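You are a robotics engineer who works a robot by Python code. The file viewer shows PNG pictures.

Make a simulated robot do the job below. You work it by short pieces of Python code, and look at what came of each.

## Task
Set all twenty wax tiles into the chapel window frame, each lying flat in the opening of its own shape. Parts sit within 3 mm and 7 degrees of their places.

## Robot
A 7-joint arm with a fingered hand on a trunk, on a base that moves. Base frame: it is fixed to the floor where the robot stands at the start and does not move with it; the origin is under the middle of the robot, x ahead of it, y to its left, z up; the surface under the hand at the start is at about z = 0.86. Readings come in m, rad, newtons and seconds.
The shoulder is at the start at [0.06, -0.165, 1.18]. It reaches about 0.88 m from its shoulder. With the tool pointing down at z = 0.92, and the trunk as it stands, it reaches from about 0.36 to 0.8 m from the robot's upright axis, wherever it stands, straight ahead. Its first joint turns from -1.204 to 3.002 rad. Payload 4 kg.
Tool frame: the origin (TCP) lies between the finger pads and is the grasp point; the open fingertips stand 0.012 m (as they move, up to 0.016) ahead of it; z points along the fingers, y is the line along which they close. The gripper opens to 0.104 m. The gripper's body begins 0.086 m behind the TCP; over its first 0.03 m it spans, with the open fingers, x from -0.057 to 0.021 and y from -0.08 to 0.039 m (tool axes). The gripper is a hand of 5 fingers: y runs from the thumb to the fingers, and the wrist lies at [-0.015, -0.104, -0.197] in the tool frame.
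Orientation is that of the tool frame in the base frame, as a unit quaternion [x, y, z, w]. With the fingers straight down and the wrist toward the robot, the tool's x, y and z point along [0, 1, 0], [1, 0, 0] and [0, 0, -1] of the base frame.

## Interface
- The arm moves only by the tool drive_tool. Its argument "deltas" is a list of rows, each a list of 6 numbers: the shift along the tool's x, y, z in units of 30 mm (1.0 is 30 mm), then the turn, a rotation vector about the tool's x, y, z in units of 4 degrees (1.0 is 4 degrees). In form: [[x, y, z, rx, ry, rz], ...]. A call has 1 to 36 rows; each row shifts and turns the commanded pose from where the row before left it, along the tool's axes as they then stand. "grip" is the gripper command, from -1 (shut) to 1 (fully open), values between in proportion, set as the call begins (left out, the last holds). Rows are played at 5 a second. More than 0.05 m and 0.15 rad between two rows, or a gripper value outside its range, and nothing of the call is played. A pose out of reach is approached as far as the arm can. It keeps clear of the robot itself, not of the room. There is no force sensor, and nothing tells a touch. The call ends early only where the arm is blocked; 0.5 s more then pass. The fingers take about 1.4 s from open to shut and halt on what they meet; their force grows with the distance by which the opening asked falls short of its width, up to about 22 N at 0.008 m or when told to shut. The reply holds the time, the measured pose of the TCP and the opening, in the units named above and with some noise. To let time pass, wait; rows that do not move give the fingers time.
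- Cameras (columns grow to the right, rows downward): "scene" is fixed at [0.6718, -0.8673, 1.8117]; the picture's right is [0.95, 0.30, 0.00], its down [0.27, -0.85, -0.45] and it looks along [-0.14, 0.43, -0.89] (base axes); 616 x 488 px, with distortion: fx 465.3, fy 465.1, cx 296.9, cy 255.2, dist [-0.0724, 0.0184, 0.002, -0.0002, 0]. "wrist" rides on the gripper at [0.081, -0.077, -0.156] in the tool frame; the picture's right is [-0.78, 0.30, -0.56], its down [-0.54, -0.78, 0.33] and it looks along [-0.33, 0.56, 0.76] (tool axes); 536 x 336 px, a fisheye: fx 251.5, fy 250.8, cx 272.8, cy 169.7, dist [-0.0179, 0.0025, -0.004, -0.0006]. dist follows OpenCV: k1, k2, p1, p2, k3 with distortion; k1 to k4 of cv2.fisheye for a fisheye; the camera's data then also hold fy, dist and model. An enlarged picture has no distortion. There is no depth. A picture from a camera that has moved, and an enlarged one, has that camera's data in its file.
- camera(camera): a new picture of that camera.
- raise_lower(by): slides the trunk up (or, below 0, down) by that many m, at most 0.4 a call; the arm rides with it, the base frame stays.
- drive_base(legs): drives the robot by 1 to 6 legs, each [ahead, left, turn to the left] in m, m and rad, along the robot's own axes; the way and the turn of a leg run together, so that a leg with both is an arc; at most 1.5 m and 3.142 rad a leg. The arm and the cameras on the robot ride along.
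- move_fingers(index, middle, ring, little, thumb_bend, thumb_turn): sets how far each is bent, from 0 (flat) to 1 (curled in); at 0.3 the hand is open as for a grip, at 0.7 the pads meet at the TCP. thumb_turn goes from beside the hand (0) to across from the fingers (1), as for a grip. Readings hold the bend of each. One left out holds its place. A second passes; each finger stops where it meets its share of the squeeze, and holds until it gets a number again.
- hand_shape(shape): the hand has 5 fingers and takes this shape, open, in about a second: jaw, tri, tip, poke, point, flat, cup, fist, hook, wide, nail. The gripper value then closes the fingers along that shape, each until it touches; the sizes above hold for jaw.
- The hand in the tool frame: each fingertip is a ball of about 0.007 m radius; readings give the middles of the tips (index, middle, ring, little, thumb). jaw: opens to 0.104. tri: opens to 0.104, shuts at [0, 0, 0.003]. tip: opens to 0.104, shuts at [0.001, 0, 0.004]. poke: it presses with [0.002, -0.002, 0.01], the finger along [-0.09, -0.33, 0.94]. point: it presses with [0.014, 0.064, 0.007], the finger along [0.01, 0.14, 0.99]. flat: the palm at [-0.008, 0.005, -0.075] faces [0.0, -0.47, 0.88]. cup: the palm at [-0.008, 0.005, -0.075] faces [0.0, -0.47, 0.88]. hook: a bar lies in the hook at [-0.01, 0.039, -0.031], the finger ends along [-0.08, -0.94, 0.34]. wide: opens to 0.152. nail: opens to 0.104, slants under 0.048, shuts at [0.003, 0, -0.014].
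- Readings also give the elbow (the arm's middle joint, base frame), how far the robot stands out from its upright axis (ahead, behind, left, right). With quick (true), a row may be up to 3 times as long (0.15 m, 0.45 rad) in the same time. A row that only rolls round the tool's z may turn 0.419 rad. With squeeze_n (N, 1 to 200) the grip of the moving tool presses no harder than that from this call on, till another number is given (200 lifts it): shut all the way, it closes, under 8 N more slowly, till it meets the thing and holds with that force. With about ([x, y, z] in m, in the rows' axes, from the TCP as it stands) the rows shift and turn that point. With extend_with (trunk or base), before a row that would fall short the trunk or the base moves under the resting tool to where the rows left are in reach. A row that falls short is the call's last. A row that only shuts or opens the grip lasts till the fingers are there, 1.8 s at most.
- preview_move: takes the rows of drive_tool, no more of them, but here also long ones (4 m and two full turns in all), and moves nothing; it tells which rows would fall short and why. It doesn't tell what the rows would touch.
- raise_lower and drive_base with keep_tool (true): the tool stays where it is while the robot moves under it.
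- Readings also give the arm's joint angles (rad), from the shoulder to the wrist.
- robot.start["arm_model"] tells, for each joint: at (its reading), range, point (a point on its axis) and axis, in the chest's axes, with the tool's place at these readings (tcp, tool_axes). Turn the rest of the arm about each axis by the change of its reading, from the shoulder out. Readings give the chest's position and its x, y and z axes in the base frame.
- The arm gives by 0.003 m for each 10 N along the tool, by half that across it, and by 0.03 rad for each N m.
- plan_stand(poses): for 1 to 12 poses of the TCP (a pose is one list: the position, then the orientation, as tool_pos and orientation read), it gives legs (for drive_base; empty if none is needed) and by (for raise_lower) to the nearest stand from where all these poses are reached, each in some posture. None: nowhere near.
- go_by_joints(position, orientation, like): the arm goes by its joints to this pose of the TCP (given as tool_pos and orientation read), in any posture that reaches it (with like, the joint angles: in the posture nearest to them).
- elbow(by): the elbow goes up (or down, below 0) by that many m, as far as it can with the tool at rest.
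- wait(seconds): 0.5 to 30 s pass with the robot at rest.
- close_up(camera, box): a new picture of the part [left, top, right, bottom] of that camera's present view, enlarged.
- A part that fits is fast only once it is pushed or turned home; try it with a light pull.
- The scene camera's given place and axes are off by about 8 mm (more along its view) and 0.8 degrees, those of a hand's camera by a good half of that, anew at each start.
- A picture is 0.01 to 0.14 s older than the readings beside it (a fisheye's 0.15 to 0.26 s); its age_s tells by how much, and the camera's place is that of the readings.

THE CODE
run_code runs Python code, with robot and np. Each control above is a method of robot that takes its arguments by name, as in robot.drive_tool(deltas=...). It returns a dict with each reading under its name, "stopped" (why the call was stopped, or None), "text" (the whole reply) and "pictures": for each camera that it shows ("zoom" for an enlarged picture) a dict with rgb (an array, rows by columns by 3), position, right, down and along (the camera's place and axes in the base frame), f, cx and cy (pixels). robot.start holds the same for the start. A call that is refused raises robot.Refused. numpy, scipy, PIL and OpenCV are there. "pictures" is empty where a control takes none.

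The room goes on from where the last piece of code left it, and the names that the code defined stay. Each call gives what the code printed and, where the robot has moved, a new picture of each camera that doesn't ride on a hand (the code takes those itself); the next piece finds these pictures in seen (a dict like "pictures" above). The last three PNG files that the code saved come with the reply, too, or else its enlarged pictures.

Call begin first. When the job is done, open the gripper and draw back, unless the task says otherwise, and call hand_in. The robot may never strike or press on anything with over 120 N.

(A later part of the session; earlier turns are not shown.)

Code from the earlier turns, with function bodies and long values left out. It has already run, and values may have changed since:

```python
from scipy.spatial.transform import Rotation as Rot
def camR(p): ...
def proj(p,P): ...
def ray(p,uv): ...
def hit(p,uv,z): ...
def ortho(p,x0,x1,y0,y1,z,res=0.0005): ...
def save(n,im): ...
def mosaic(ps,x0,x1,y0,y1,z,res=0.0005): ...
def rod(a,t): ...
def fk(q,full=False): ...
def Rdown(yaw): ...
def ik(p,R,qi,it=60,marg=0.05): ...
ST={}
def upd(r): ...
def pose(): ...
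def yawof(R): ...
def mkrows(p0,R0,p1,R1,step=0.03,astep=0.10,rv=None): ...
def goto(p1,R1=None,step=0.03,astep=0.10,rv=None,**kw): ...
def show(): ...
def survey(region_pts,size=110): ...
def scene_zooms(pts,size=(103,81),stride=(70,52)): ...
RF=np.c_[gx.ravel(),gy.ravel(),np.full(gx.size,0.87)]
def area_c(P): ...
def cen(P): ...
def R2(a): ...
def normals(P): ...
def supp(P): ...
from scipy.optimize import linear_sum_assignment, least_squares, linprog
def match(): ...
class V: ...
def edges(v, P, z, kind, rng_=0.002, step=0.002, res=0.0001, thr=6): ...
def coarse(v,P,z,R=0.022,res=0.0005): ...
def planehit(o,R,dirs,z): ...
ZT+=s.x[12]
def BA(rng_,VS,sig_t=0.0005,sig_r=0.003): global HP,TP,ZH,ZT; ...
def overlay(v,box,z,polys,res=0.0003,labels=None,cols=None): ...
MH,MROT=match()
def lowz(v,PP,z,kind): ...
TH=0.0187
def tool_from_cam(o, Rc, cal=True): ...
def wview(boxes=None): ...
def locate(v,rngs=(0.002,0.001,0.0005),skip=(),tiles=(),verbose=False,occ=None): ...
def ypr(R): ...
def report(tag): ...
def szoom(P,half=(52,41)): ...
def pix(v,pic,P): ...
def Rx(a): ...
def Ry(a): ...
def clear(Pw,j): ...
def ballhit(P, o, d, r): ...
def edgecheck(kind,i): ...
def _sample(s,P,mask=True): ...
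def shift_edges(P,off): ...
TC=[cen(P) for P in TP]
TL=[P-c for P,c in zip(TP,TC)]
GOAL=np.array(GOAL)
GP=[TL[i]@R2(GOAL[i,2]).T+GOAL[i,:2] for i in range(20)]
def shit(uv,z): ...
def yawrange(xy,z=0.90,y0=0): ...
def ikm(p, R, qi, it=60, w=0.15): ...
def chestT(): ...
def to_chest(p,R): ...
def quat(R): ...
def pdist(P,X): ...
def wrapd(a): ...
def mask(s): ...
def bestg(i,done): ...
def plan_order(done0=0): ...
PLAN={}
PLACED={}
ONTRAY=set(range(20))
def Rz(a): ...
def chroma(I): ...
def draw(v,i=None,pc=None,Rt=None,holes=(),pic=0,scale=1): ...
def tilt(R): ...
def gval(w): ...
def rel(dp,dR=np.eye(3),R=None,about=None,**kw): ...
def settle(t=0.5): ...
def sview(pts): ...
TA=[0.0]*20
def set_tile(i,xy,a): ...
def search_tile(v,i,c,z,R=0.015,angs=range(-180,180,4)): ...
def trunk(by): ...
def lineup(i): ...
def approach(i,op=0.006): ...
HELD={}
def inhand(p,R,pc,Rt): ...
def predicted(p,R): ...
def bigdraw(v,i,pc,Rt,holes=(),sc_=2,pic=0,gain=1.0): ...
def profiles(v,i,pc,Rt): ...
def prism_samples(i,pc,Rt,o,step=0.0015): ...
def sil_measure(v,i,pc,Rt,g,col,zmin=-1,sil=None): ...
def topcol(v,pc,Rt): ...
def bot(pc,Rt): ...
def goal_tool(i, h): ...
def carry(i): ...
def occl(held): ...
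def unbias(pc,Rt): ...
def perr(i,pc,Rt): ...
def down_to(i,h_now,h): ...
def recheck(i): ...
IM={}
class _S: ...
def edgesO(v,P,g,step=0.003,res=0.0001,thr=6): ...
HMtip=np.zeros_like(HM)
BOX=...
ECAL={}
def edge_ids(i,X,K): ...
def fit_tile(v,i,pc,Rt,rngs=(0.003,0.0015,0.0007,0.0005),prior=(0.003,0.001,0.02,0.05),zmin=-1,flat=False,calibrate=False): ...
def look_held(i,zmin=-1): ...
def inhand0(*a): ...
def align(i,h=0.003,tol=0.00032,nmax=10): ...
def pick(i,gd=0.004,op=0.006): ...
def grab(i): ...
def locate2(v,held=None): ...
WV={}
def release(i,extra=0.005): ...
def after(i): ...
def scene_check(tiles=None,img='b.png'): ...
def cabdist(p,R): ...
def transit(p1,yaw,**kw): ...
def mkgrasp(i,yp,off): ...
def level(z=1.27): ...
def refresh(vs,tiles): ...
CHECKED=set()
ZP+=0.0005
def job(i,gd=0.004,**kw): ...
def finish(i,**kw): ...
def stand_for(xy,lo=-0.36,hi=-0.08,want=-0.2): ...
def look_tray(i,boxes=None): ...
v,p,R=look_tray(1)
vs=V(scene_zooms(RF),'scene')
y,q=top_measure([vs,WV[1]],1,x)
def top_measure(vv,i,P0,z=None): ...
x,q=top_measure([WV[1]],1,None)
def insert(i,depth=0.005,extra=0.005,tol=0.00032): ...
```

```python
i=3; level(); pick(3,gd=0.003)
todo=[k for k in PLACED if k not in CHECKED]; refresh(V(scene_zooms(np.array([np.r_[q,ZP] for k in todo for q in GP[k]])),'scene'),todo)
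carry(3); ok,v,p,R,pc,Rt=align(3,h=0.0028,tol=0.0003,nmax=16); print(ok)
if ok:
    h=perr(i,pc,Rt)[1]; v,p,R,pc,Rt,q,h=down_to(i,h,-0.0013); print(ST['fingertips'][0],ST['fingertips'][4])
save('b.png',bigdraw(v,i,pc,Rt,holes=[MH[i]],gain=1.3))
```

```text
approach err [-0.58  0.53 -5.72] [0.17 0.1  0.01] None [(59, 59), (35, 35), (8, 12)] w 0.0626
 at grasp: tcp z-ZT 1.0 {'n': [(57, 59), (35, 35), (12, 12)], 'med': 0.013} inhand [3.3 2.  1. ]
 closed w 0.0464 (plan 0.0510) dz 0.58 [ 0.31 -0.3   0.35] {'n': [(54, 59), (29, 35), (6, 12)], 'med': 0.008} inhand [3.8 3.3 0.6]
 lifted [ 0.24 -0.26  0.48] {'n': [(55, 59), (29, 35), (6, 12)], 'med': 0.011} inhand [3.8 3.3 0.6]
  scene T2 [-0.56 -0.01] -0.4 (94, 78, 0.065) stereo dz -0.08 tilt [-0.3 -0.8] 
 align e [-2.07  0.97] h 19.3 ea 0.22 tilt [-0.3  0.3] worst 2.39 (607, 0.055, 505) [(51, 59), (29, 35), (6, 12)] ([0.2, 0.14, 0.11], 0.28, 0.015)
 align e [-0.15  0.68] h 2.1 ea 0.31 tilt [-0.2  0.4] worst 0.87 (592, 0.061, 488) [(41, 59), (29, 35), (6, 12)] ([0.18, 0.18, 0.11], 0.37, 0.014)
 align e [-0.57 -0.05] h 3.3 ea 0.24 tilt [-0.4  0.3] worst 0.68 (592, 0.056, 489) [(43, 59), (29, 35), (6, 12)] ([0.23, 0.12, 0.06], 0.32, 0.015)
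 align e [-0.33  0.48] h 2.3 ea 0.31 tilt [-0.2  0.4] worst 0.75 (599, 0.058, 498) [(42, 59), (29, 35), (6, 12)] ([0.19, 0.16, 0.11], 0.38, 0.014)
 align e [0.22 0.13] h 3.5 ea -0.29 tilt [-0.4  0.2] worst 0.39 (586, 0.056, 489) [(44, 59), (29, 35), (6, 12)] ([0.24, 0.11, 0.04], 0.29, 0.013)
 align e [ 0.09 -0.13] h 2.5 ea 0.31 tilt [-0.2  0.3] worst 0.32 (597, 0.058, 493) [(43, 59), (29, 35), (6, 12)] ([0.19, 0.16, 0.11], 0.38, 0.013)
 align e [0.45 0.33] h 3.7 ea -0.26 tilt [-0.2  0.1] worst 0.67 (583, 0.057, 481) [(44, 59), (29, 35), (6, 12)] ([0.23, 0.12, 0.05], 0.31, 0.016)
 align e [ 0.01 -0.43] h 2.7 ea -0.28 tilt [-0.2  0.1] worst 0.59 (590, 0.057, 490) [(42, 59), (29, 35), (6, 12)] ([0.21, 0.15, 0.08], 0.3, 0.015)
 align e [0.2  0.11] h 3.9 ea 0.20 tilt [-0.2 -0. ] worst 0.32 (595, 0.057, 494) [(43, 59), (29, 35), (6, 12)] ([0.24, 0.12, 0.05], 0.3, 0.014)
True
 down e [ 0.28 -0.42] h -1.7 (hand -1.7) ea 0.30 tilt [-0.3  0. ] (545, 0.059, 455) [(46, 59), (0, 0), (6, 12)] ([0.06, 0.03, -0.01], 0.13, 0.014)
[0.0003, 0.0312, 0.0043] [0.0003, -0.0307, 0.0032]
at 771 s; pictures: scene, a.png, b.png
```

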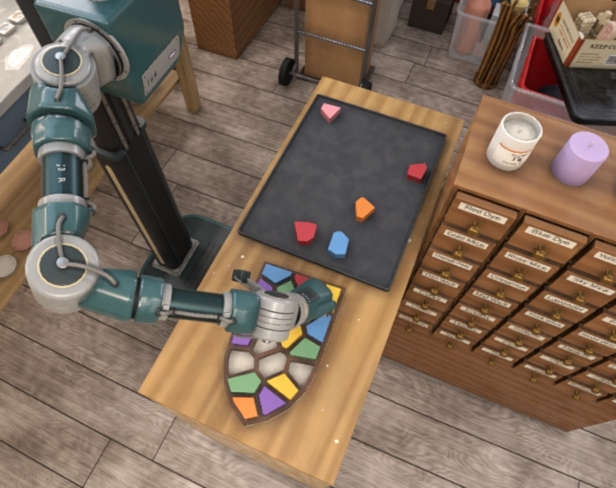

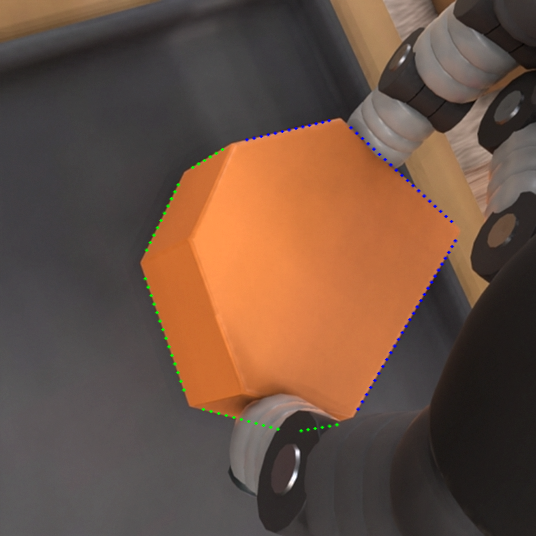

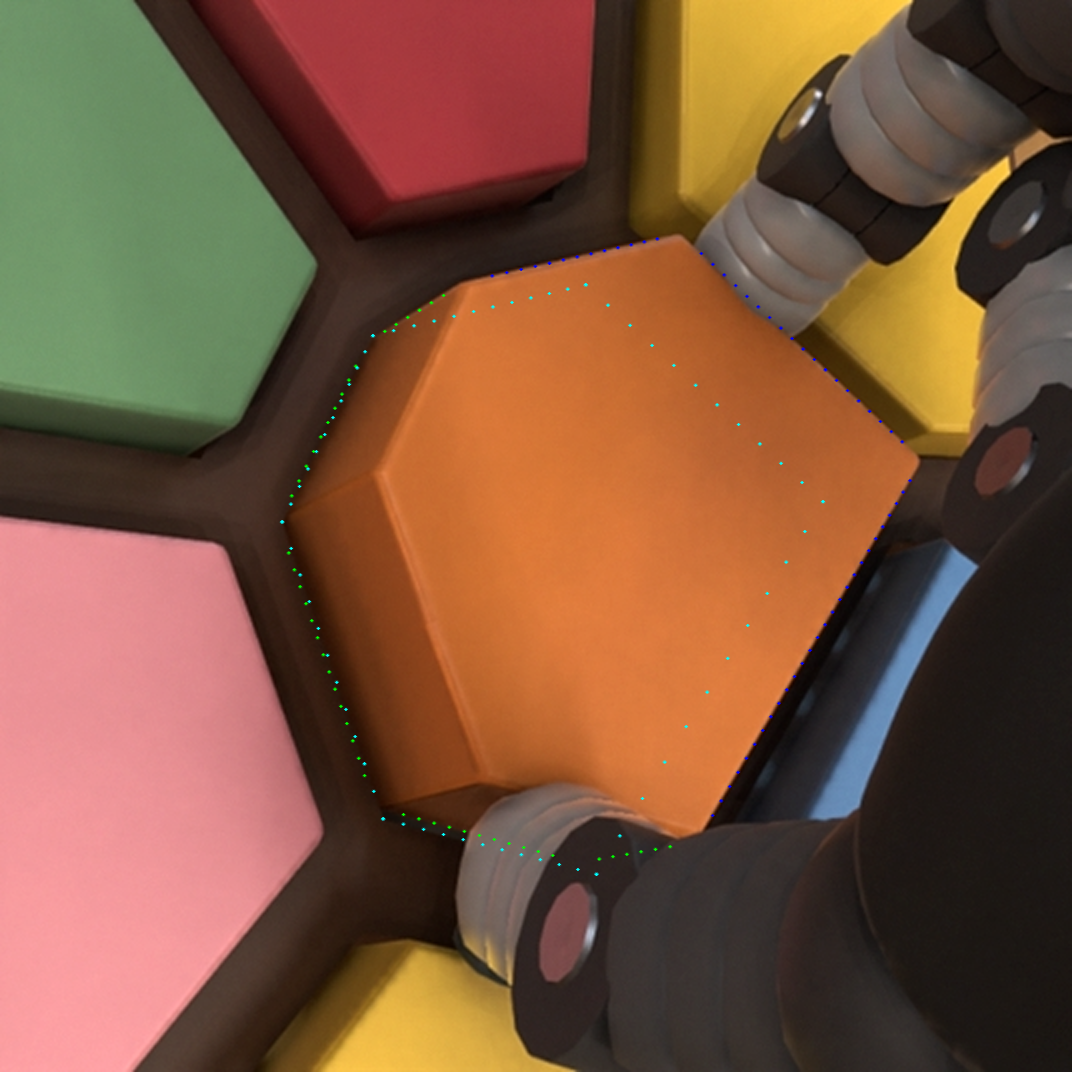

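```python
upd(robot.drive_tool(deltas=[[0]*6],grip=gval(PLAN[3]['w']+0.003))); settle(0.8); print(ST['grip_width'])
v=wview(BOX); v.hm=HMtip; locate2(v,(3,np.r_[GOAL[3,:2],ZP],Rz(GOAL[3,2]))); a=bigdraw(v,3,np.r_[GOAL[3,:2],ZP],Rz(GOAL[3,2]),sc_=1,gain=1.2)
trunk(0.03); v,x,q=after(3); save('a.png',np.hstack([a,bigdraw(v,3,np.r_[x[:2],ZP],Rz(x[2]),holes=[5],sc_=1)]))
level(); transit([0.60,-0.30,0.99],0); settle()
vs=V(scene_zooms(RF),'scene'); refresh(vs,list(PLACED)); save('b.png',overlay(vs,(0.44,0.67,-0.80,-0.43),ZP,[GP[k] for k in PLACED],0.0004))
```

```text
0.0518
 released: dxy [0.4  0.24] da -0.22 (91, 80, 0.027) (601, 0.054, 513)
  scene T12 [-0.56  0.38] 0.3 (42, 42, 0.017)  
  scene T18 [-0.43 -0.15] 0.7 (83, 83, 0.073)  
  scene T5 [-0.19  0.12] 0.2 (101, 101, 0.02) stereo dz 0.25 tilt [0.2 0.8] 
  scene T14 [0.28 0.48] -0.2 (97, 97, 0.032) stereo dz 0.07 tilt [1.2 2.6] 
  scene T10 [-0.    0.35] 0.7 (54, 54, 0.018) stereo dz -0.07 tilt [0.2 0.3] 
  scene T9 [0.19 0.16] -0.9 (105, 105, 0.032) stereo dz -0.05 tilt [ 0.4 -0.9] 
  scene T19 [-0.29 -0.16] -0.6 (93, 93, 0.02) stereo dz 0.12 tilt [-0.1 -0.1] 
  scene T6 [ 0.07 -0.4 ] -0.6 (93, 82, 0.082) stereo dz -0.03 tilt [ 0.  -0.7] 
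  scene T15 [-0.01 -0.12] 0.1 (85, 85, 0.025) stereo dz 0.06 tilt [-0.8 -0. ] 
  scene T8 [-0.47  0.29] 0.5 (102, 100, 0.02) stereo dz -0.05 tilt [0.  0.2] 
  scene T4 [-0.45 -0.51] 0.3 (75, 74, 0.042) stereo dz -0.86 tilt [ 1.4 -1.1] 
  scene T1 [ 0.29 -0.55] 0.7 (66, 66, 0.024) stereo dz -0.42 tilt [-0.6  0.3] 
  scene T11 [0.67 0.56] -0.0 (78, 78, 0.017) stereo dz 0.66 tilt [-1.5  0.7] 
  scene T2 [-0.51  0.01] -0.5 (95, 85, 0.071) stereo dz -0.11 tilt [-0.2 -0.7] 
  scene T3 [0.31 0.31] -0.1 (83, 83, 0.029) stereo dz 0.14 tilt [-0.2 -0.3]
at 781 s; pictures: scene, a.png, b.png
```

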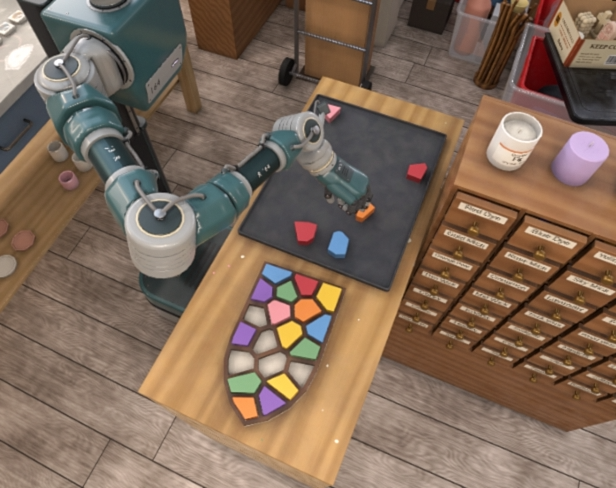

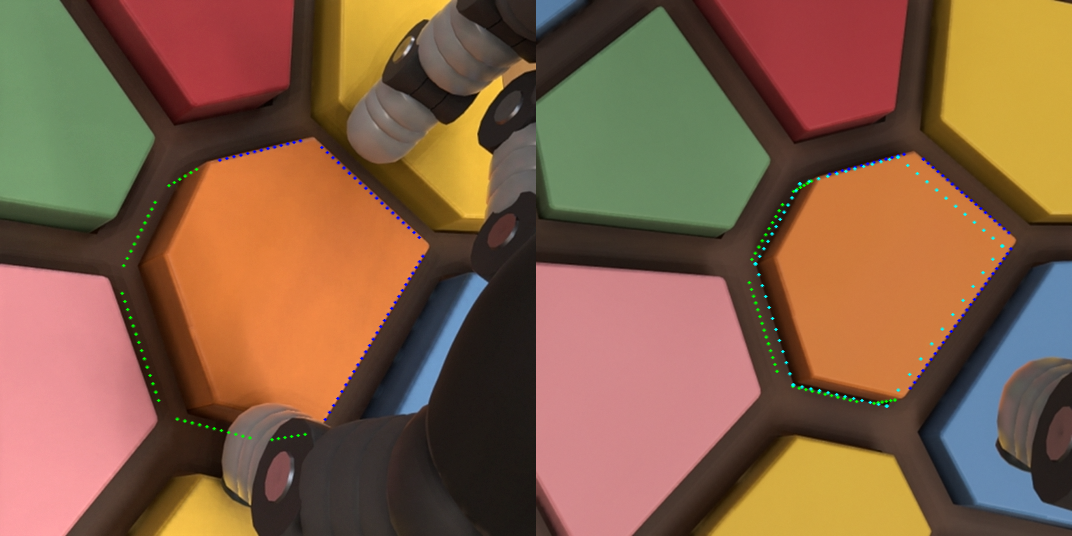

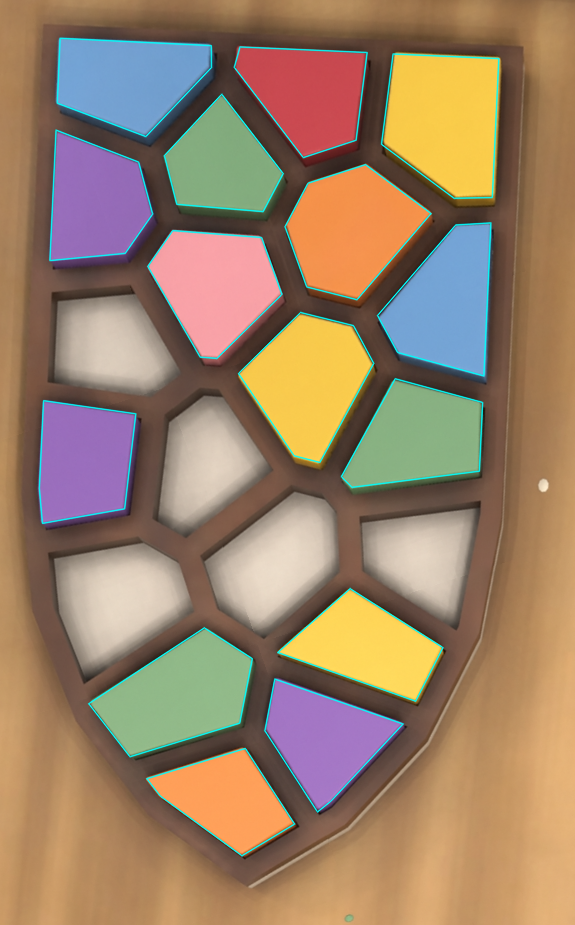

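```python
job(13)
stand_for(TC[7],lo=-0.22,hi=-0.12,want=-0.17); job(7,gd=0.003,depth=0.0012,extra=0.003,tol=0.0003); show()
```

```text
== tile 13 orange
 approach err [-1.88 -1.63 -5.63] [ 0.3   0.18 -0.43] None [(57, 57), (31, 33), (7, 12)] w 0.0565
 approach err [-0.2   0.12  0.97] [-0.25 -0.14  0.1 ] None [(57, 57), (31, 33), (7, 12)] w 0.0565
 at grasp: tcp z-ZT 0.0 {'n': [(50, 57), (31, 33), (6, 12)], 'med': 0.022} inhand [-1.7  3.9 -0. ]
 closed w 0.0374 (plan 0.0440) dz 1.08 [-0.6   0.1   0.03] {'n': [(50, 57), (30, 33), (6, 12)], 'med': 0.008} inhand [-1.5  3.5  0.1]
 lifted [-0.76  0.22 -0.38] {'n': [(50, 57), (30, 33), (6, 12)], 'med': 0.01} inhand [-1.5  3.5  0.2]
 align e [-2.16 -2.15] h 19.7 ea -0.11 tilt [-0.  -0.1] worst 3.08 (556, 0.042, 445) [(50, 57), (30, 33), (6, 12)] ([-0.02, 0.04, 0.08], 0.07, 0.023)
 align e [0.47 0.03] h 3.5 ea -0.09 tilt [-0.1 -0.2] worst 0.52 (512, 0.044, 410) [(53, 57), (29, 33), (6, 12)] ([-0.04, 0.05, 0.09], 0.18, 0.015)
 align e [-0.13  0.24] h 2.7 ea -0.08 tilt [-0.1 -0.2] worst 0.31 (514, 0.045, 411) [(52, 57), (28, 33), (6, 12)] ([-0.04, 0.06, 0.1], 0.19, 0.014)
 down e [-0.35  0.56] h -1.8 (hand -1.8) ea -0.21 tilt [-0.  -0.2] (506, 0.041, 410) [(51, 57), (0, 0), (6, 12)] ([-0.08, -0.06, 0.04], 0.13, 0.021)
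 down e [-0.31  0.3 ] h -5.4 (hand -5.4) ea -0.05 tilt [-0.1 -0.3] (509, 0.039, 418) [(51, 57), (0, 0), (4, 8)] ([-0.03, -0.04, 0.02], 0.09, 0.019)
 released: dxy [-0.17 -0.3 ] da -1.46 (78, 60, 0.086) (780, 0.057, 663)
== tile 7 red
  cabinet clearance 0.024
  cabinet clearance 0.024
 approach err [-0.58 -0.56 -5.47] [ 0.14 -0.2  -0.46] None [(51, 51), (36, 41), (0, 12)] w 0.051
 approach err [0.32 0.26 0.55] [-0.03  0.26  0.04] None [(51, 51), (35, 41), (0, 12)] w 0.051
 at grasp: tcp z-ZT 1.5 {'n': [(51, 51), (37, 41), (0, 12)], 'med': 0.021} inhand [1.2 3.1 1.5]
 closed w 0.0336 (plan 0.0403) dz -0.09 [0.11 0.1  0.29] {'n': [(44, 51), (29, 41), (6, 12)], 'med': 0.011} inhand [1.4 2.2 1. ]
 lifted [ 0.1  -0.11  0.67] {'n': [(35, 51), (29, 41), (6, 12)], 'med': 0.013} inhand [1.5 2.1 1. ]
  scene T13 [ 0.03 -0.1 ] -1.3 (93, 92, 0.035) stereo dz 0.42 tilt [0.6 1.6] 
  cabinet clearance 0.024
 align e [-1.6  -2.47] h 20.5 ea 0.01 tilt [ 0.5 -0.2] worst 2.95 (815, 0.06, 622) [(44, 51), (29, 41), (6, 12)] ([0.03, 0.03, 0.15], 0.07, 0.019)
 align e [-0.03  0.31] h 3.7 ea -0.01 tilt [ 0.5 -0.2] worst 0.32 (762, 0.059, 595) [(44, 51), (29, 41), (6, 12)] ([0.07, -0.0, 0.08], 0.1, 0.017)
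 align e [-0.61  0.47] h 2.9 ea -0.02 tilt [ 0.5 -0.2] worst 0.79 (774, 0.06, 598) [(45, 51), (29, 41), (6, 12)] ([0.05, 0.0, 0.09], 0.12, 0.021)
 align e [ 0.02 -0.18] h 3.2 ea -0.02 tilt [ 0.5 -0.2] worst 0.20 (772, 0.059, 593) [(44, 51), (29, 41), (6, 12)] ([0.06, -0.0, 0.09], 0.12, 0.018)
 down e [-0.   -0.09] h -0.7 (hand -0.8) ea 0.04 tilt [ 0.5 -0.3] (752, 0.061, 598) [(44, 51), (0, 0), (4, 12)] ([0.26, 0.41, -0.07], 0.19, 0.041)
 released: dxy [0.13 0.06] da -0.69 (84, 72, 0.073) (920, 0.059, 710)
t 848.2 p [ 0.4777 -0.5643  0.9811] yaw -91.4 tilt [-0.35 -0.11] w 0.0442 q [1.333, 0.841, -1.67, 1.847, 0.969, -1.89, 2.517] base [0.0152, -0.2648, -0.099] chest z 1.3122
at 848 s; pictures: scene, t13.png, t7.png
```

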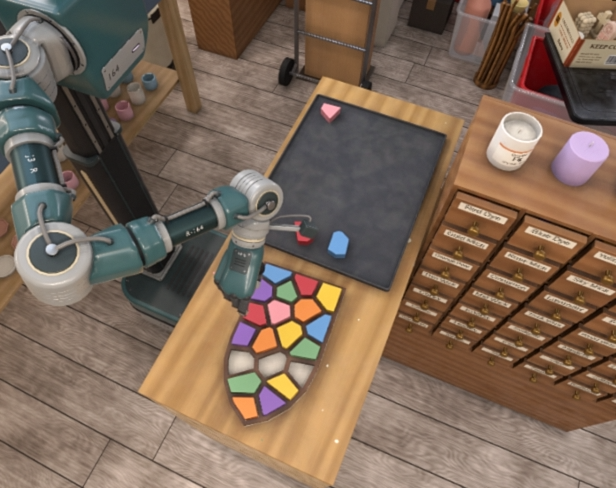

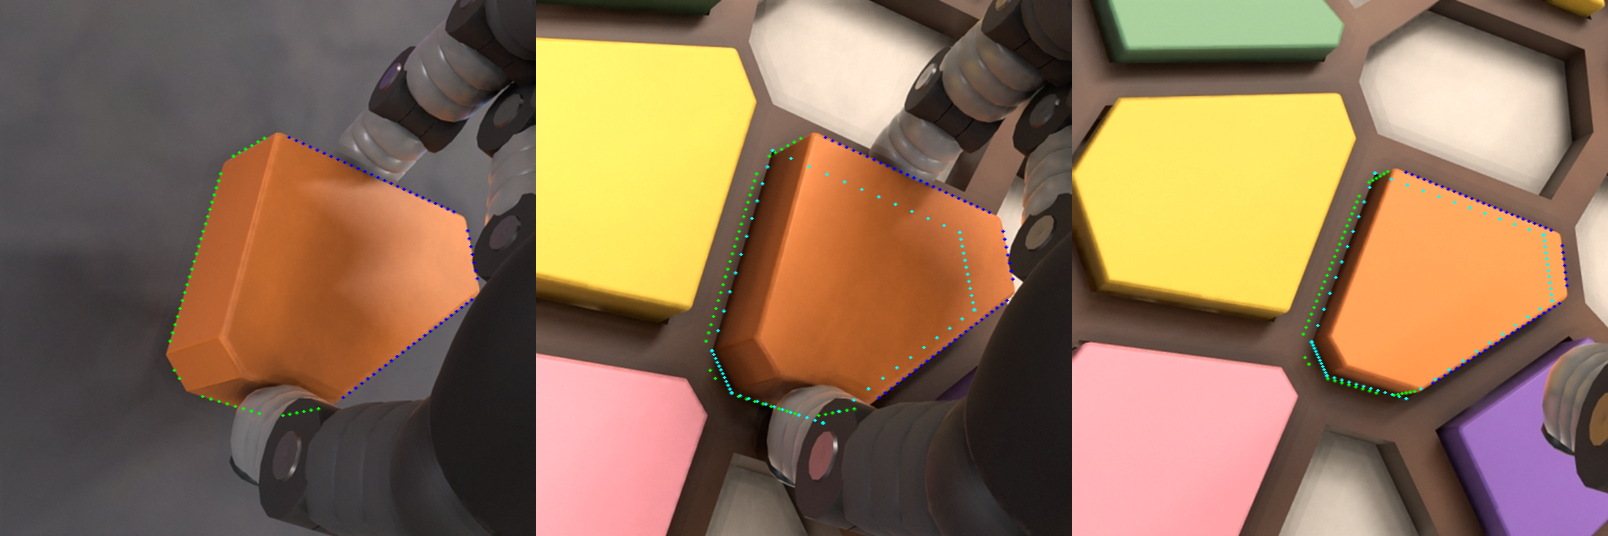

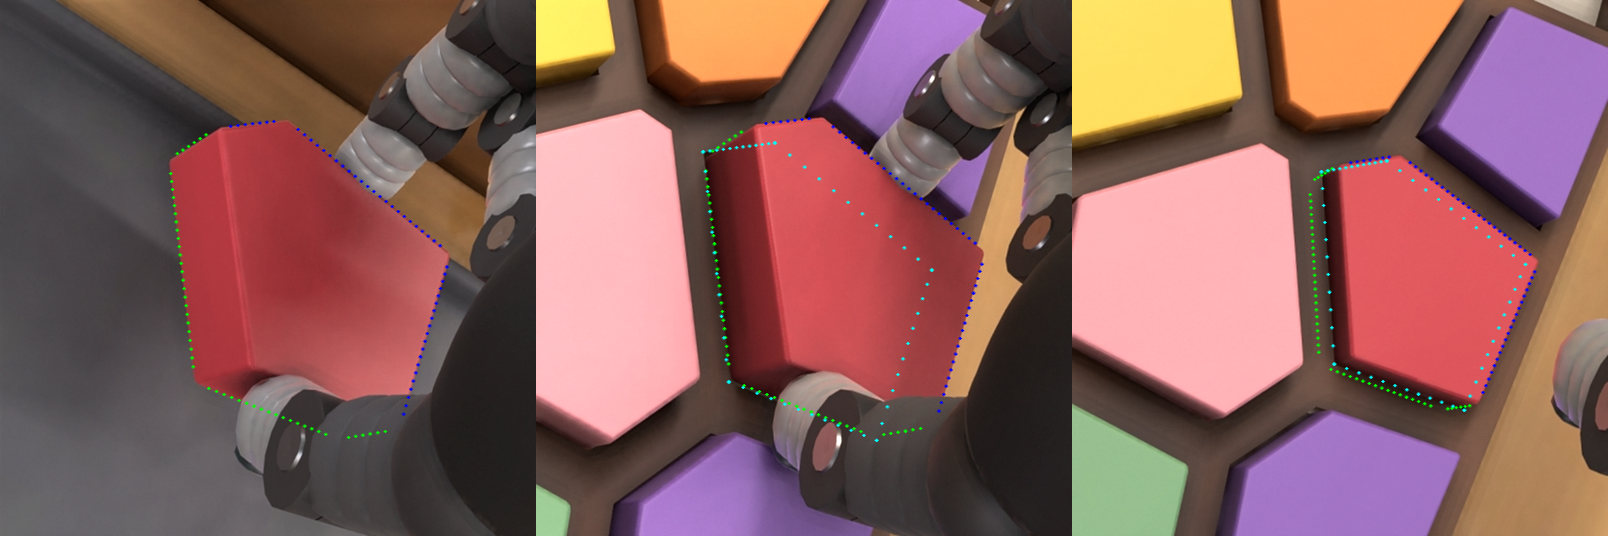

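```python
CHECKED-={19,6}
p,R=pose(); transit([0.53,p[1],0.98],-10)
job(0); job(16); show()
```

```text
== tile 0 pink
 approach err [-2.04  0.71 -4.13] [0.22 0.23 0.  ] None [(59, 59), (40, 40), (3, 12)] w 0.055
 approach err [-0.03  0.34  0.13] [0.3  0.31 0.02] None [(59, 59), (40, 40), (2, 12)] w 0.055
 at grasp: tcp z-ZT -0.1 {'n': [(53, 59), (40, 40), (5, 12)], 'med': 0.018} inhand [-0.6  4.1 -0.1]
 closed w 0.0390 (plan 0.0437) dz 0.33 [ 0.04 -0.05 -0.03] {'n': [(52, 59), (36, 40), (0, 12)], 'med': 0.008} inhand [-0.5  4.  -0.2]
 lifted [ 0.04 -0.08  0.03] {'n': [(52, 59), (36, 40), (0, 12)], 'med': 0.012} inhand [-0.4  3.8 -0.2]
  scene T19 [-0.58 -0.64] 0.1 (93, 93, 0.052) stereo dz 0.61 tilt [-0.3  0.9] 
  scene T6 [-0.33  0.26] -0.2 (81, 55, 0.034) stereo dz 0.71 tilt [ 1.1 -1.3] UNSURE
  scene T7 [0.29 0.25] 0.0 (71, 60, 0.05) stereo dz 0.01 tilt [ 1.  -0.9] 
 align e [-1.   -0.29] h 17.9 ea -0.24 tilt [0.  0.1] worst 1.18 (544, 0.038, 474) [(52, 59), (35, 40), (0, 12)] ([0.07, 0.01, 0.11], 0.08, 0.02)
 align e [0.09 0.11] h 3.7 ea -0.28 tilt [0.  0.1] worst 0.28 (449, 0.039, 397) [(47, 59), (36, 40), (0, 12)] ([0.07, 0.02, 0.13], 0.12, 0.019)
 down e [ 0.39 -0.23] h -2.4 (hand -2.3) ea -0.33 tilt [0.1 0. ] (430, 0.036, 378) [(52, 59), (0, 0), (0, 12)] ([0.05, -0.05, 0.01], 0.06, 0.025)
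 down e [-0.06 -0.34] h -5.1 (hand -5.1) ea -0.33 tilt [0.1 0. ] (424, 0.037, 371) [(53, 59), (0, 0), (1, 10)] ([0.09, -0.07, -0.0], 0.07, 0.021)
 released: dxy [-0.11  0.25] da 0.11 (84, 82, 0.042) (692, 0.051, 595)
== tile 16 red
 approach err [-1.08 -0.28 -4.68] [-0.1  -0.15 -0.18] None [(47, 52), (43, 51), (0, 12)] w 0.0642
 approach err [ 0.5  -0.06 -0.28] [-0.11 -0.09  0.12] None [(47, 52), (43, 51), (0, 12)] w 0.0642
 at grasp: tcp z-ZT -0.9 {'n': [(47, 52), (41, 51), (0, 12)], 'med': 0.022} inhand [ 2.7 -1.3 -0.9]
 closed w 0.0472 (plan 0.0518) dz 0.34 [-0.7   0.51 -0.04] {'n': [(46, 52), (36, 51), (6, 12)], 'med': 0.01} inhand [ 2.7 -1.3 -1.4]
 lifted [-0.74  0.79 -0.17] {'n': [(46, 52), (36, 51), (6, 12)], 'med': 0.009} inhand [ 2.8 -1.3 -1.4]
  scene T6 [-0.38  0.39] -0.3 (93, 77, 0.076) stereo dz 0.86 tilt [ 0.5 -0.9] 
  scene T0 [0.03 0.46] 0.2 (100, 100, 0.028) stereo dz 0.09 tilt [-0.8  0.5] 
 align e [ 0.49 -0.28] h 20.2 ea -1.59 tilt [0.2 0.8] worst 1.34 (669, 0.082, 501) [(47, 52), (36, 51), (6, 12)] ([-0.44, -0.23, 0.09], 1.35, 0.025)
 align e [-0.33 -0.14] h 3.3 ea 1.06 tilt [-0.6  0. ] worst 0.92 (606, 0.087, 414) [(45, 52), (36, 51), (6, 12)] ([0.67, -0.05, 0.16], 1.24, 0.024)
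 align e [0.04 0.33] h 2.7 ea -1.05 tilt [-0.6  0.2] worst 0.90 (592, 0.08, 411) [(45, 52), (35, 51), (6, 12)] ([-0.66, -0.04, -0.04], 1.16, 0.036)
 align e [-0.59 -0.39] h 3.1 ea -0.15 tilt [-0.7  0.1] worst 0.76 (599, 0.088, 412) [(47, 52), (36, 51), (6, 12)] ([0.0, 0.01, 0.05], 0.15, 0.026)
 align e [ 0.33 -0.42] h 3.0 ea 1.05 tilt [0.2 0.2] worst 1.14 (597, 0.086, 410) [(45, 52), (36, 51), (6, 12)] ([0.65, 0.12, 0.01], 1.11, 0.013)
 align e [ 0.21 -0.39] h 3.8 ea 0.22 tilt [0.3 0.1] worst 0.56 (602, 0.088, 417) [(46, 52), (36, 51), (6, 12)] ([0.0, -0.03, -0.02], 0.07, 0.011)
 align e [-0.69  0.82] h 3.2 ea -0.99 tilt [0.4 0.4] worst 1.63 (598, 0.085, 409) [(42, 52), (36, 51), (6, 12)] ([-0.64, -0.09, -0.11], 1.24, 0.028)
 align e [ 0.25 -0.68] h 2.7 ea 1.37 tilt [0.5 0.2] worst 1.43 (600, 0.089, 415) [(45, 52), (33, 51), (6, 12)] ([0.73, 0.12, 0.02], 1.37, 0.018)
 align e [-0.52 -0.16] h 4.1 ea 0.21 tilt [0.5 0.1] worst 0.65 (610, 0.086, 424) [(46, 52), (35, 51), (6, 12)] ([-0.09, -0.02, 0.02], 0.14, 0.014)
 align e [0.29 0.08] h 3.0 ea -0.99 tilt [0.6 0.4] worst 0.81 (603, 0.083, 416) [(46, 52), (36, 51), (6, 12)] ([-0.71, -0.09, -0.12], 1.37, 0.015)
 align e [0.68 0.44] h 3.3 ea 0.09 tilt [0.6 0.3] worst 0.85 (596, 0.086, 411) [(47, 52), (36, 51), (6, 12)] ([0.34, -0.07, 0.1], 0.55, 0.014)
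 align e [ 0.31 -0.47] h 2.4 ea 0.69 tilt [0.5 0.2] worst 0.94 (598, 0.082, 419) [(47, 52), (36, 51), (6, 12)] ([0.63, 0.03, 0.19], 1.18, 0.016)
 align e [-0.46 -0.06] h 3.8 ea 0.23 tilt [ 0.5 -0. ] worst 0.57 (605, 0.087, 431) [(46, 52), (36, 51), (6, 12)] ([-0.02, -0.0, 0.09], 0.14, 0.023)
 align e [0.02 0.38] h 3.1 ea -1.01 tilt [0.5 0.2] worst 0.92 (601, 0.09, 419) [(47, 52), (36, 51), (6, 12)] ([-0.65, -0.09, -0.03], 1.19, 0.03)
 align e [-0.14  0.44] h 2.2 ea 0.06 tilt [-0.1  0.5] worst 0.49 (597, 0.087, 414) [(47, 52), (36, 51), (6, 12)] ([0.06, 0.04, 0.02], 0.08, 0.018)
 align e [-0.01 -0.22] h 2.1 ea 1.26 tilt [-0.1  0.4] worst 0.90 (597, 0.088, 415) [(46, 52), (36, 51), (6, 12)] ([0.67, 0.14, 0.06], 1.26, 0.018)
Traceback (most recent call last):
  File "code59", line 4, in <module>
    job(0); job(16); show()
            ~~~^^^^
  File "code48", line 4, in job
    print('== tile',i,TCOL[i]); level(); pick(i,gd=gd); finish(i,**kw)
                                                        ~~~~~~^^^^^^^^
  File "code48", line 8, in finish
    carry(i); insert(i,**kw); os.replace('a.png','t%d.png'%i)
              ~~~~~~^^^^^^^^
  File "code55", line 3, in insert
    ok,v,p,R,pc,Rt=align(i,tol=tol,nmax=16); assert ok,'not aligned'
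                                                    ^^
AssertionError: not aligned
at 925 s; pictures: scene, t0.png, a.png
```

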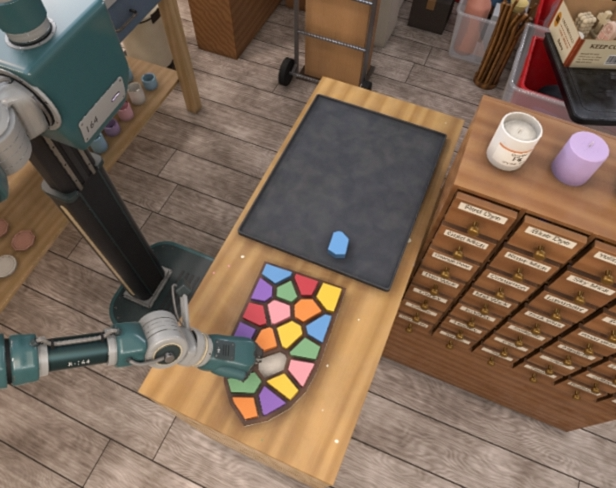

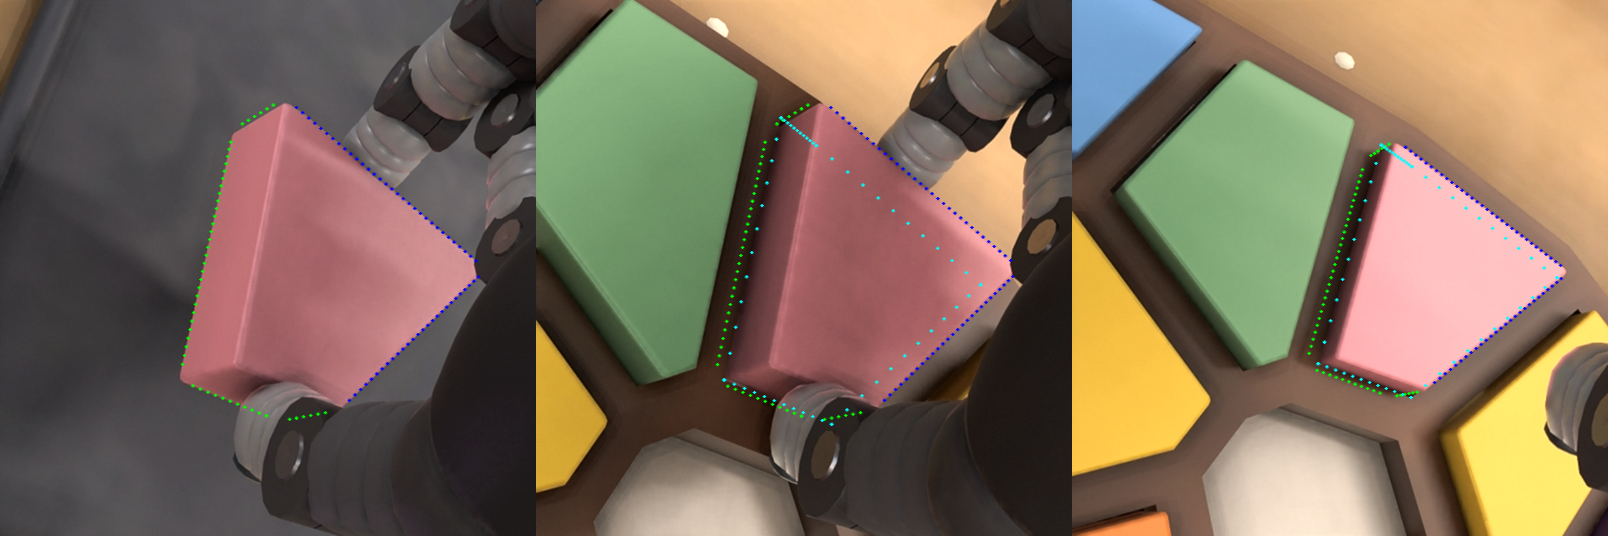

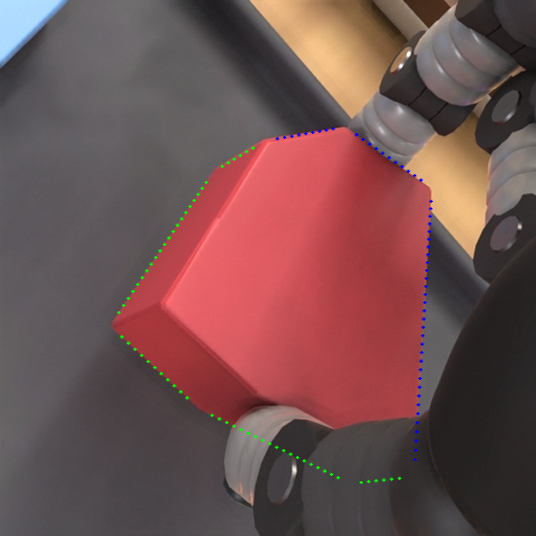

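```python
def align(i,h=0.003,tol=0.00032,nmax=10):
    for it in range(nmax):
        v,p,R,pc,Rt,q=look_held(i); e,hh,ea,tl,worst=perr(i,pc,Rt)
        if q['med']>0.06 or np.abs(q['slip'][0]).max()>0.4 or q['slip'][1]>0.8:
            inhand(p,R,pc,Rt); pc,Rt,q2=fit_tile(v,i,pc,Rt,rngs=(0.0005,),prior=(0.0005,0.0002,0.005,0.01)); inhand(p,R,pc,Rt); e,hh,ea,tl,worst=perr(i,pc,Rt)
        print(' align e',(e*1e3).round(2),'h %.1f ea %.2f'%(hh*1e3,ea),'tilt',tl.round(1),'worst %.2f'%(worst*1e3),v.q,q['n'],q['slip'])
        assert v.q[2]>40 and q['n'][0][0]+q['n'][1][0]>30,'poor view'
        if (worst<tol+(0.0001 if it>7 else 0) and abs(hh-h)<0.0015 and np.abs(tl).max()<1.0): inhand(p,R,pc,Rt); return True,v,p,R,pc,Rt
        if it==nmax-1: return False,v,p,R,pc,Rt
        dR=Rz(GOAL[i,2])@Rt.T; far=abs(hh-h)>0.005
        if np.abs(tl).max()<0.9: dR=Rz(np.radians(ea*(1 if far else 0.45))) if abs(ea)>0.3 else np.eye(3)
        b=bot(pc,Rt); dz=h-hh
        if np.linalg.norm(e)<0.001 and abs(dz)<0.001: dz=0.0007*(1 if dz>0 else -1)
        dp=np.r_[e*(1 if np.linalg.norm(e)>0.001 else 0.55),dz]-(dR-np.eye(3))@(b-p)
        rows=mkrows(np.zeros(3),R,dp,dR@R,step=0.008 if far else max(1e-4,np.linalg.norm(dp)/2.5),astep=0.06)
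        upd(robot.drive_tool(deltas=rows)); settle()
ok,v,p,R,pc,Rt=align(16,nmax=16); print(ok); save('a.png',bigdraw(v,16,pc,Rt,holes=[15,13],gain=1.4))
```

```text
align e [ 0.   -0.22] h 2.1 ea 1.34 tilt [-0.1  0.4] worst 0.94 (599, 0.088, 415) [(47, 52), (36, 51), (6, 12)] ([0.01, -0.01, -0.01], 0.09, 0.014)
 align e [ 0.16 -0.43] h 3.0 ea 0.64 tilt [0.  0.4] worst 0.78 (601, 0.081, 416) [(46, 52), (36, 51), (6, 12)] ([-0.08, -0.02, -0.05], 0.14, 0.011)
 align e [-0.15  0.36] h 2.8 ea -1.17 tilt [0.  0.5] worst 1.03 (603, 0.086, 413) [(47, 52), (36, 51), (6, 12)] ([-0.73, -0.11, -0.11], 1.37, 0.018)
 align e [ 0.23 -0.84] h 3.0 ea 0.84 tilt [0.2 0.4] worst 1.25 (596, 0.086, 411) [(44, 52), (32, 51), (6, 12)] ([0.74, 0.12, 0.01], 1.37, 0.022)
 align e [-0.51 -0.35] h 2.4 ea 0.61 tilt [0.3 0.4] worst 0.94 (599, 0.089, 413) [(46, 52), (36, 51), (6, 12)] ([-0.12, -0.01, -0.02], 0.23, 0.014)
 align e [-0.23  0.38] h 2.7 ea 0.11 tilt [0.3 0.3] worst 0.50 (601, 0.089, 407) [(45, 52), (36, 51), (6, 12)] ([-0.12, -0.01, -0.01], 0.22, 0.013)
 align e [-0.11 -0.75] h 3.3 ea 0.28 tilt [0.2 0.2] worst 0.90 (602, 0.085, 416) [(47, 52), (35, 51), (6, 12)] ([-0.01, -0.07, 0.12], 0.14, 0.021)
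 align e [-0.05  0.69] h 2.6 ea -1.05 tilt [0.1 0.4] worst 1.21 (595, 0.083, 409) [(47, 52), (36, 51), (6, 12)] ([-0.65, -0.14, 0.04], 1.26, 0.031)
 align e [ 0.09 -0.07] h 3.0 ea 0.87 tilt [0.2 0.2] worst 0.65 (597, 0.085, 411) [(46, 52), (36, 51), (6, 12)] ([0.7, 0.13, 0.06], 1.36, 0.021)
 align e [ 0.46 -0.08] h 3.7 ea 0.18 tilt [0.1 0.6] worst 0.58 (597, 0.086, 424) [(46, 52), (36, 51), (6, 12)] ([-0.1, -0.03, -0.03], 0.19, 0.014)
 align e [0.03 1.05] h 2.2 ea -1.14 tilt [0.1 0.9] worst 1.63 (596, 0.088, 412) [(46, 52), (36, 51), (6, 12)] ([-0.75, -0.09, -0.09], 1.43, 0.02)
 align e [ 0.21 -1.45] h 3.0 ea 1.43 tilt [-0.  -0.6] worst 2.11 (609, 0.086, 418) [(46, 52), (36, 51), (6, 12)] ([0.68, -0.04, 0.18], 1.25, 0.02)
 align e [-0.41  0.28] h 2.6 ea 0.94 tilt [-0.1 -0.6] worst 0.96 (620, 0.084, 432) [(45, 52), (36, 51), (6, 12)] ([-0.02, 0.01, 0.04], 0.05, 0.019)
 align e [0.01 0.7 ] h 2.9 ea -0.92 tilt [-0.1 -0.5] worst 1.17 (606, 0.082, 434) [(47, 52), (36, 51), (6, 12)] ([-0.67, -0.04, -0.05], 1.27, 0.024)
 align e [ 0.2  -0.03] h 4.5 ea 0.46 tilt [ 0.  -0.7] worst 0.49 (600, 0.084, 443) [(46, 52), (35, 51), (6, 12)] ([0.69, 0.14, 0.08], 1.33, 0.015)
 align e [-0.01  0.92] h 3.1 ea -0.82 tilt [ 0.1 -0.5] worst 1.33 (593, 0.083, 426) [(47, 52), (36, 51), (6, 12)] ([-0.64, -0.1, -0.11], 1.23, 0.014)
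False
at 946 s; pictures: scene, a.png
```

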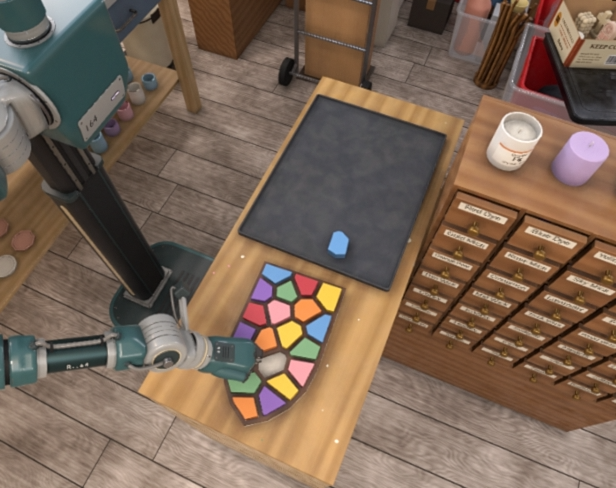

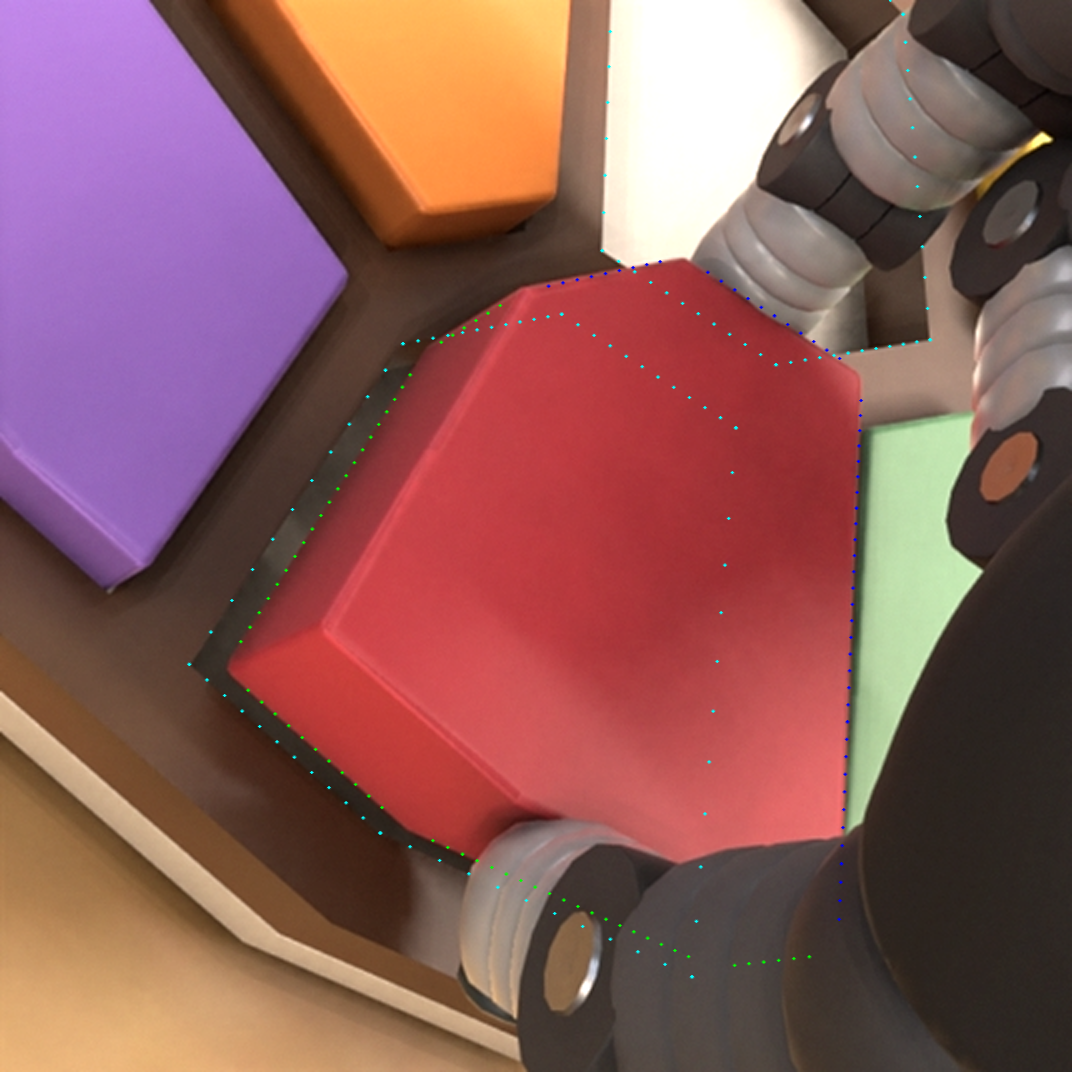

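```python
def gapmin(i,pc,Rt):
    B=(np.c_[TL[i],np.full(len(TL[i]),-TH)]@Rt.T+pc)[:,:2]; N,L=normals(GP[i]); d=B-GP[i]
    return 0.0007-max((d*N).sum(1).max(),(np.roll(d,-1,0)*N).sum(1).max())
def align2(i,h=0.003,need=0.00036,nmax=40):
    ref=dict(HELD)
    for it in range(nmax):
        v,p,R,pc,Rt,q=look_held(i)
        inhand(p,R,pc,Rt); pc,Rt,q2=fit_tile(v,i,pc,Rt,rngs=(0.0005,),prior=(0.0005,0.0002,0.005,0.01))
        pa,Ra=p+R@ref['p'],R@ref['R']; flip=np.degrees(Rot.from_matrix(Rt@Ra.T).as_rotvec()[2])
        e,hh,ea,tl,worst=perr(i,pc,Rt); gm=gapmin(i,pc,Rt); eA,hA,eaA,tlA,_=perr(i,pa,Ra)
        print(' e',(e*1e3).round(2),'h %.1f ea %.2f gap %.2f flip %.2f'%(hh*1e3,ea,gm*1e3,flip),'| hand',(eA*1e3).round(2),'%.2f'%eaA,tlA.round(1))
        HELD.update(ref)
        if gm>need-(0.00006 if it>12 else 0) and abs(hh-h)<0.0016 and np.abs(tl).max()<1.2: inhand(p,R,pc,Rt); return True,v,p,R,pc,Rt
        dR=Rz(np.radians(eaA*0.7)) if abs(eaA)>0.35 else np.eye(3)
        if np.abs(tlA).max()>1.0: dR=Rz(GOAL[i,2])@Ra.T
        dz=h-hA
        if abs(dz)<0.001: dz=0.0007*(1 if dz>0 else -1)
        dp=np.r_[eA*(1 if np.linalg.norm(eA)>0.001 else 0.5),dz]-(dR-np.eye(3))@(bot(pa,Ra)-p)
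        rel(dp,dR,R); settle()
    return False,v,p,R,pc,Rt
ok,v,p,R,pc,Rt=align2(16); print(ok)
if ok:
    i=16; h=perr(i,pc,Rt)[1]; v,p,R,pc,Rt,q,h=down_to(i,h,-0.002)
save('a.png',bigdraw(v,16,pc,Rt,holes=[15,13],gain=1.4))
```

```text
e [-0.01  0.92] h 3.1 ea -0.81 gap -0.48 flip -0.00 | hand [-0.01  0.92] -0.82 [ 0.  -0.5]
 e [ 0.14 -0.41] h 1.9 ea 1.14 gap -0.18 flip -1.48 | hand [-0.04  0.33] -0.34 [-0.1 -0. ]
 e [-0.17 -1.02] h 3.2 ea 1.12 gap -0.71 flip -1.46 | hand [-0.36 -0.26] -0.34 [-0.  -0.1]
 e [ 0.06 -0.06] h 2.5 ea 0.96 gap 0.23 flip -1.26 | hand [-0.12  0.58] -0.31 [-0.1 -0. ]
 e [ 0.02 -0.25] h 3.3 ea -0.39 gap 0.37 flip 0.07 | hand [-0.01 -0.31] -0.32 [-0.1 -0.1]
True
 down e [ 0.78 -0.34] h -1.5 (hand -1.5) ea 0.61 tilt [-0.  0.] (582, 0.082, 396) [(45, 52), (0, 0), (6, 12)] ([0.66, -0.11, 0.1], 1.01, 0.039)
at 951 s; pictures: scene, a.png
```

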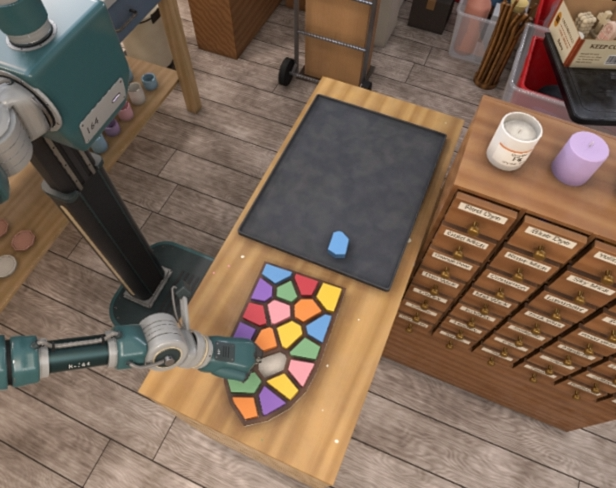

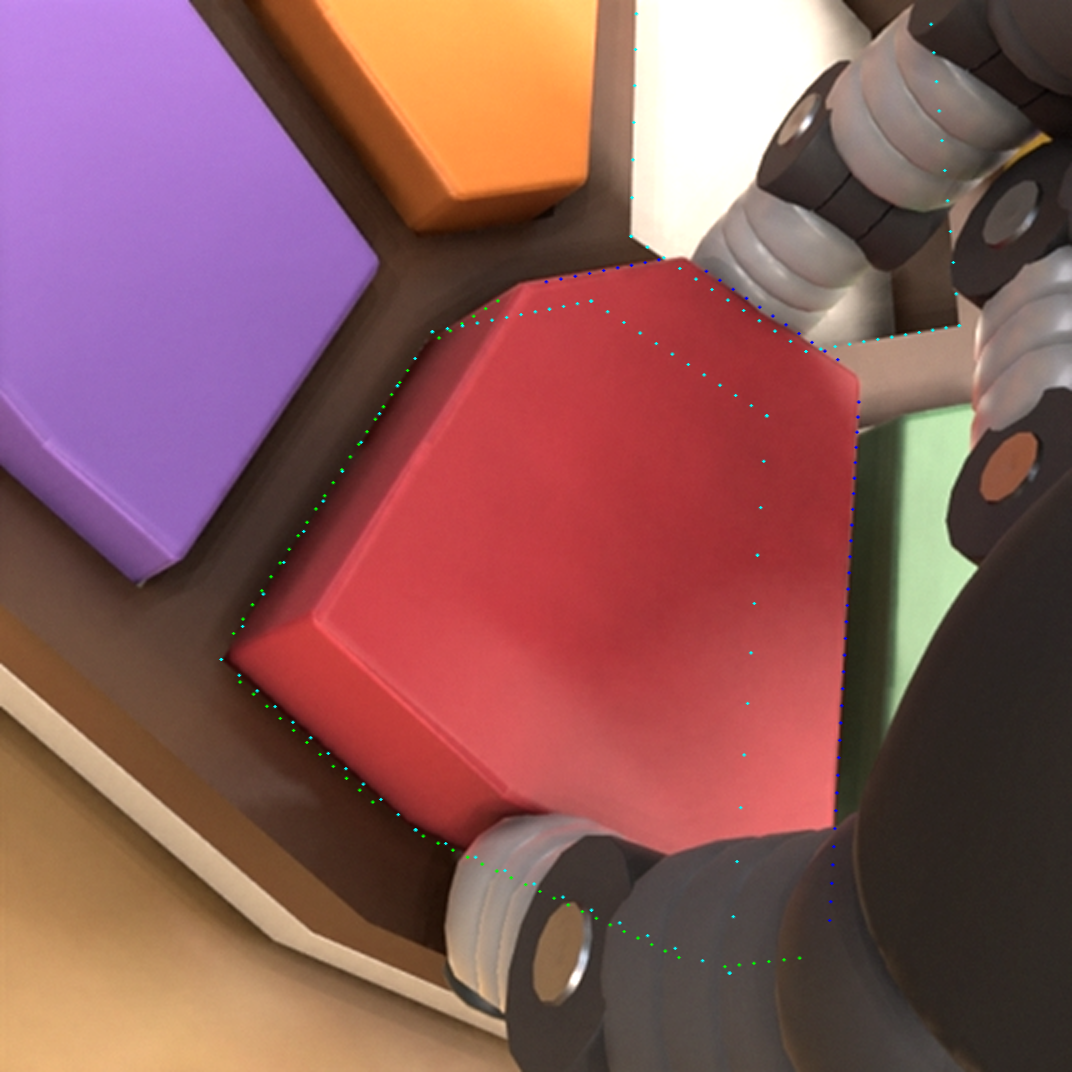

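```python
inhand(p,R,pc,Rt); good=True
for hh in (-0.003,-0.005):
    v,p,R,pc,Rt,q,h=down_to(16,h,hh)
    if not(np.abs(q['slip'][0][:2]).max()<0.9 and q['slip'][0][2]>-0.5 and q['slip'][1]<1.8 and q['med']<0.1): good=False; break
a=bigdraw(v,16,pc,Rt,holes=[15],gain=1.3,sc_=1)
if good:
    v,x,q=release(16); a=np.hstack([a,bigdraw(v,16,np.r_[x[:2],ZP],Rz(x[2]),holes=[15],gain=1.2,sc_=1)])
save('a.png',a)
```

```text
down e [ 0.21 -0.71] h -3.1 (hand -3.2) ea 0.44 tilt [-0.1  0.1] (579, 0.086, 398) [(45, 52), (0, 0), (4, 10)] ([-0.2, 0.0, -0.03], 0.17, 0.029)
 down e [ 0.87 -0.64] h -5.0 (hand -5.0) ea 0.32 tilt [-0.1  0.1] (567, 0.083, 391) [(45, 52), (0, 0), (4, 10)] ([-0.28, -0.01, -0.03], 0.28, 0.016)
 released: dxy [-0.32  0.47] da -0.09 (85, 73, 0.046) (713, 0.068, 605)
at 958 s; pictures: scene, a.png
```

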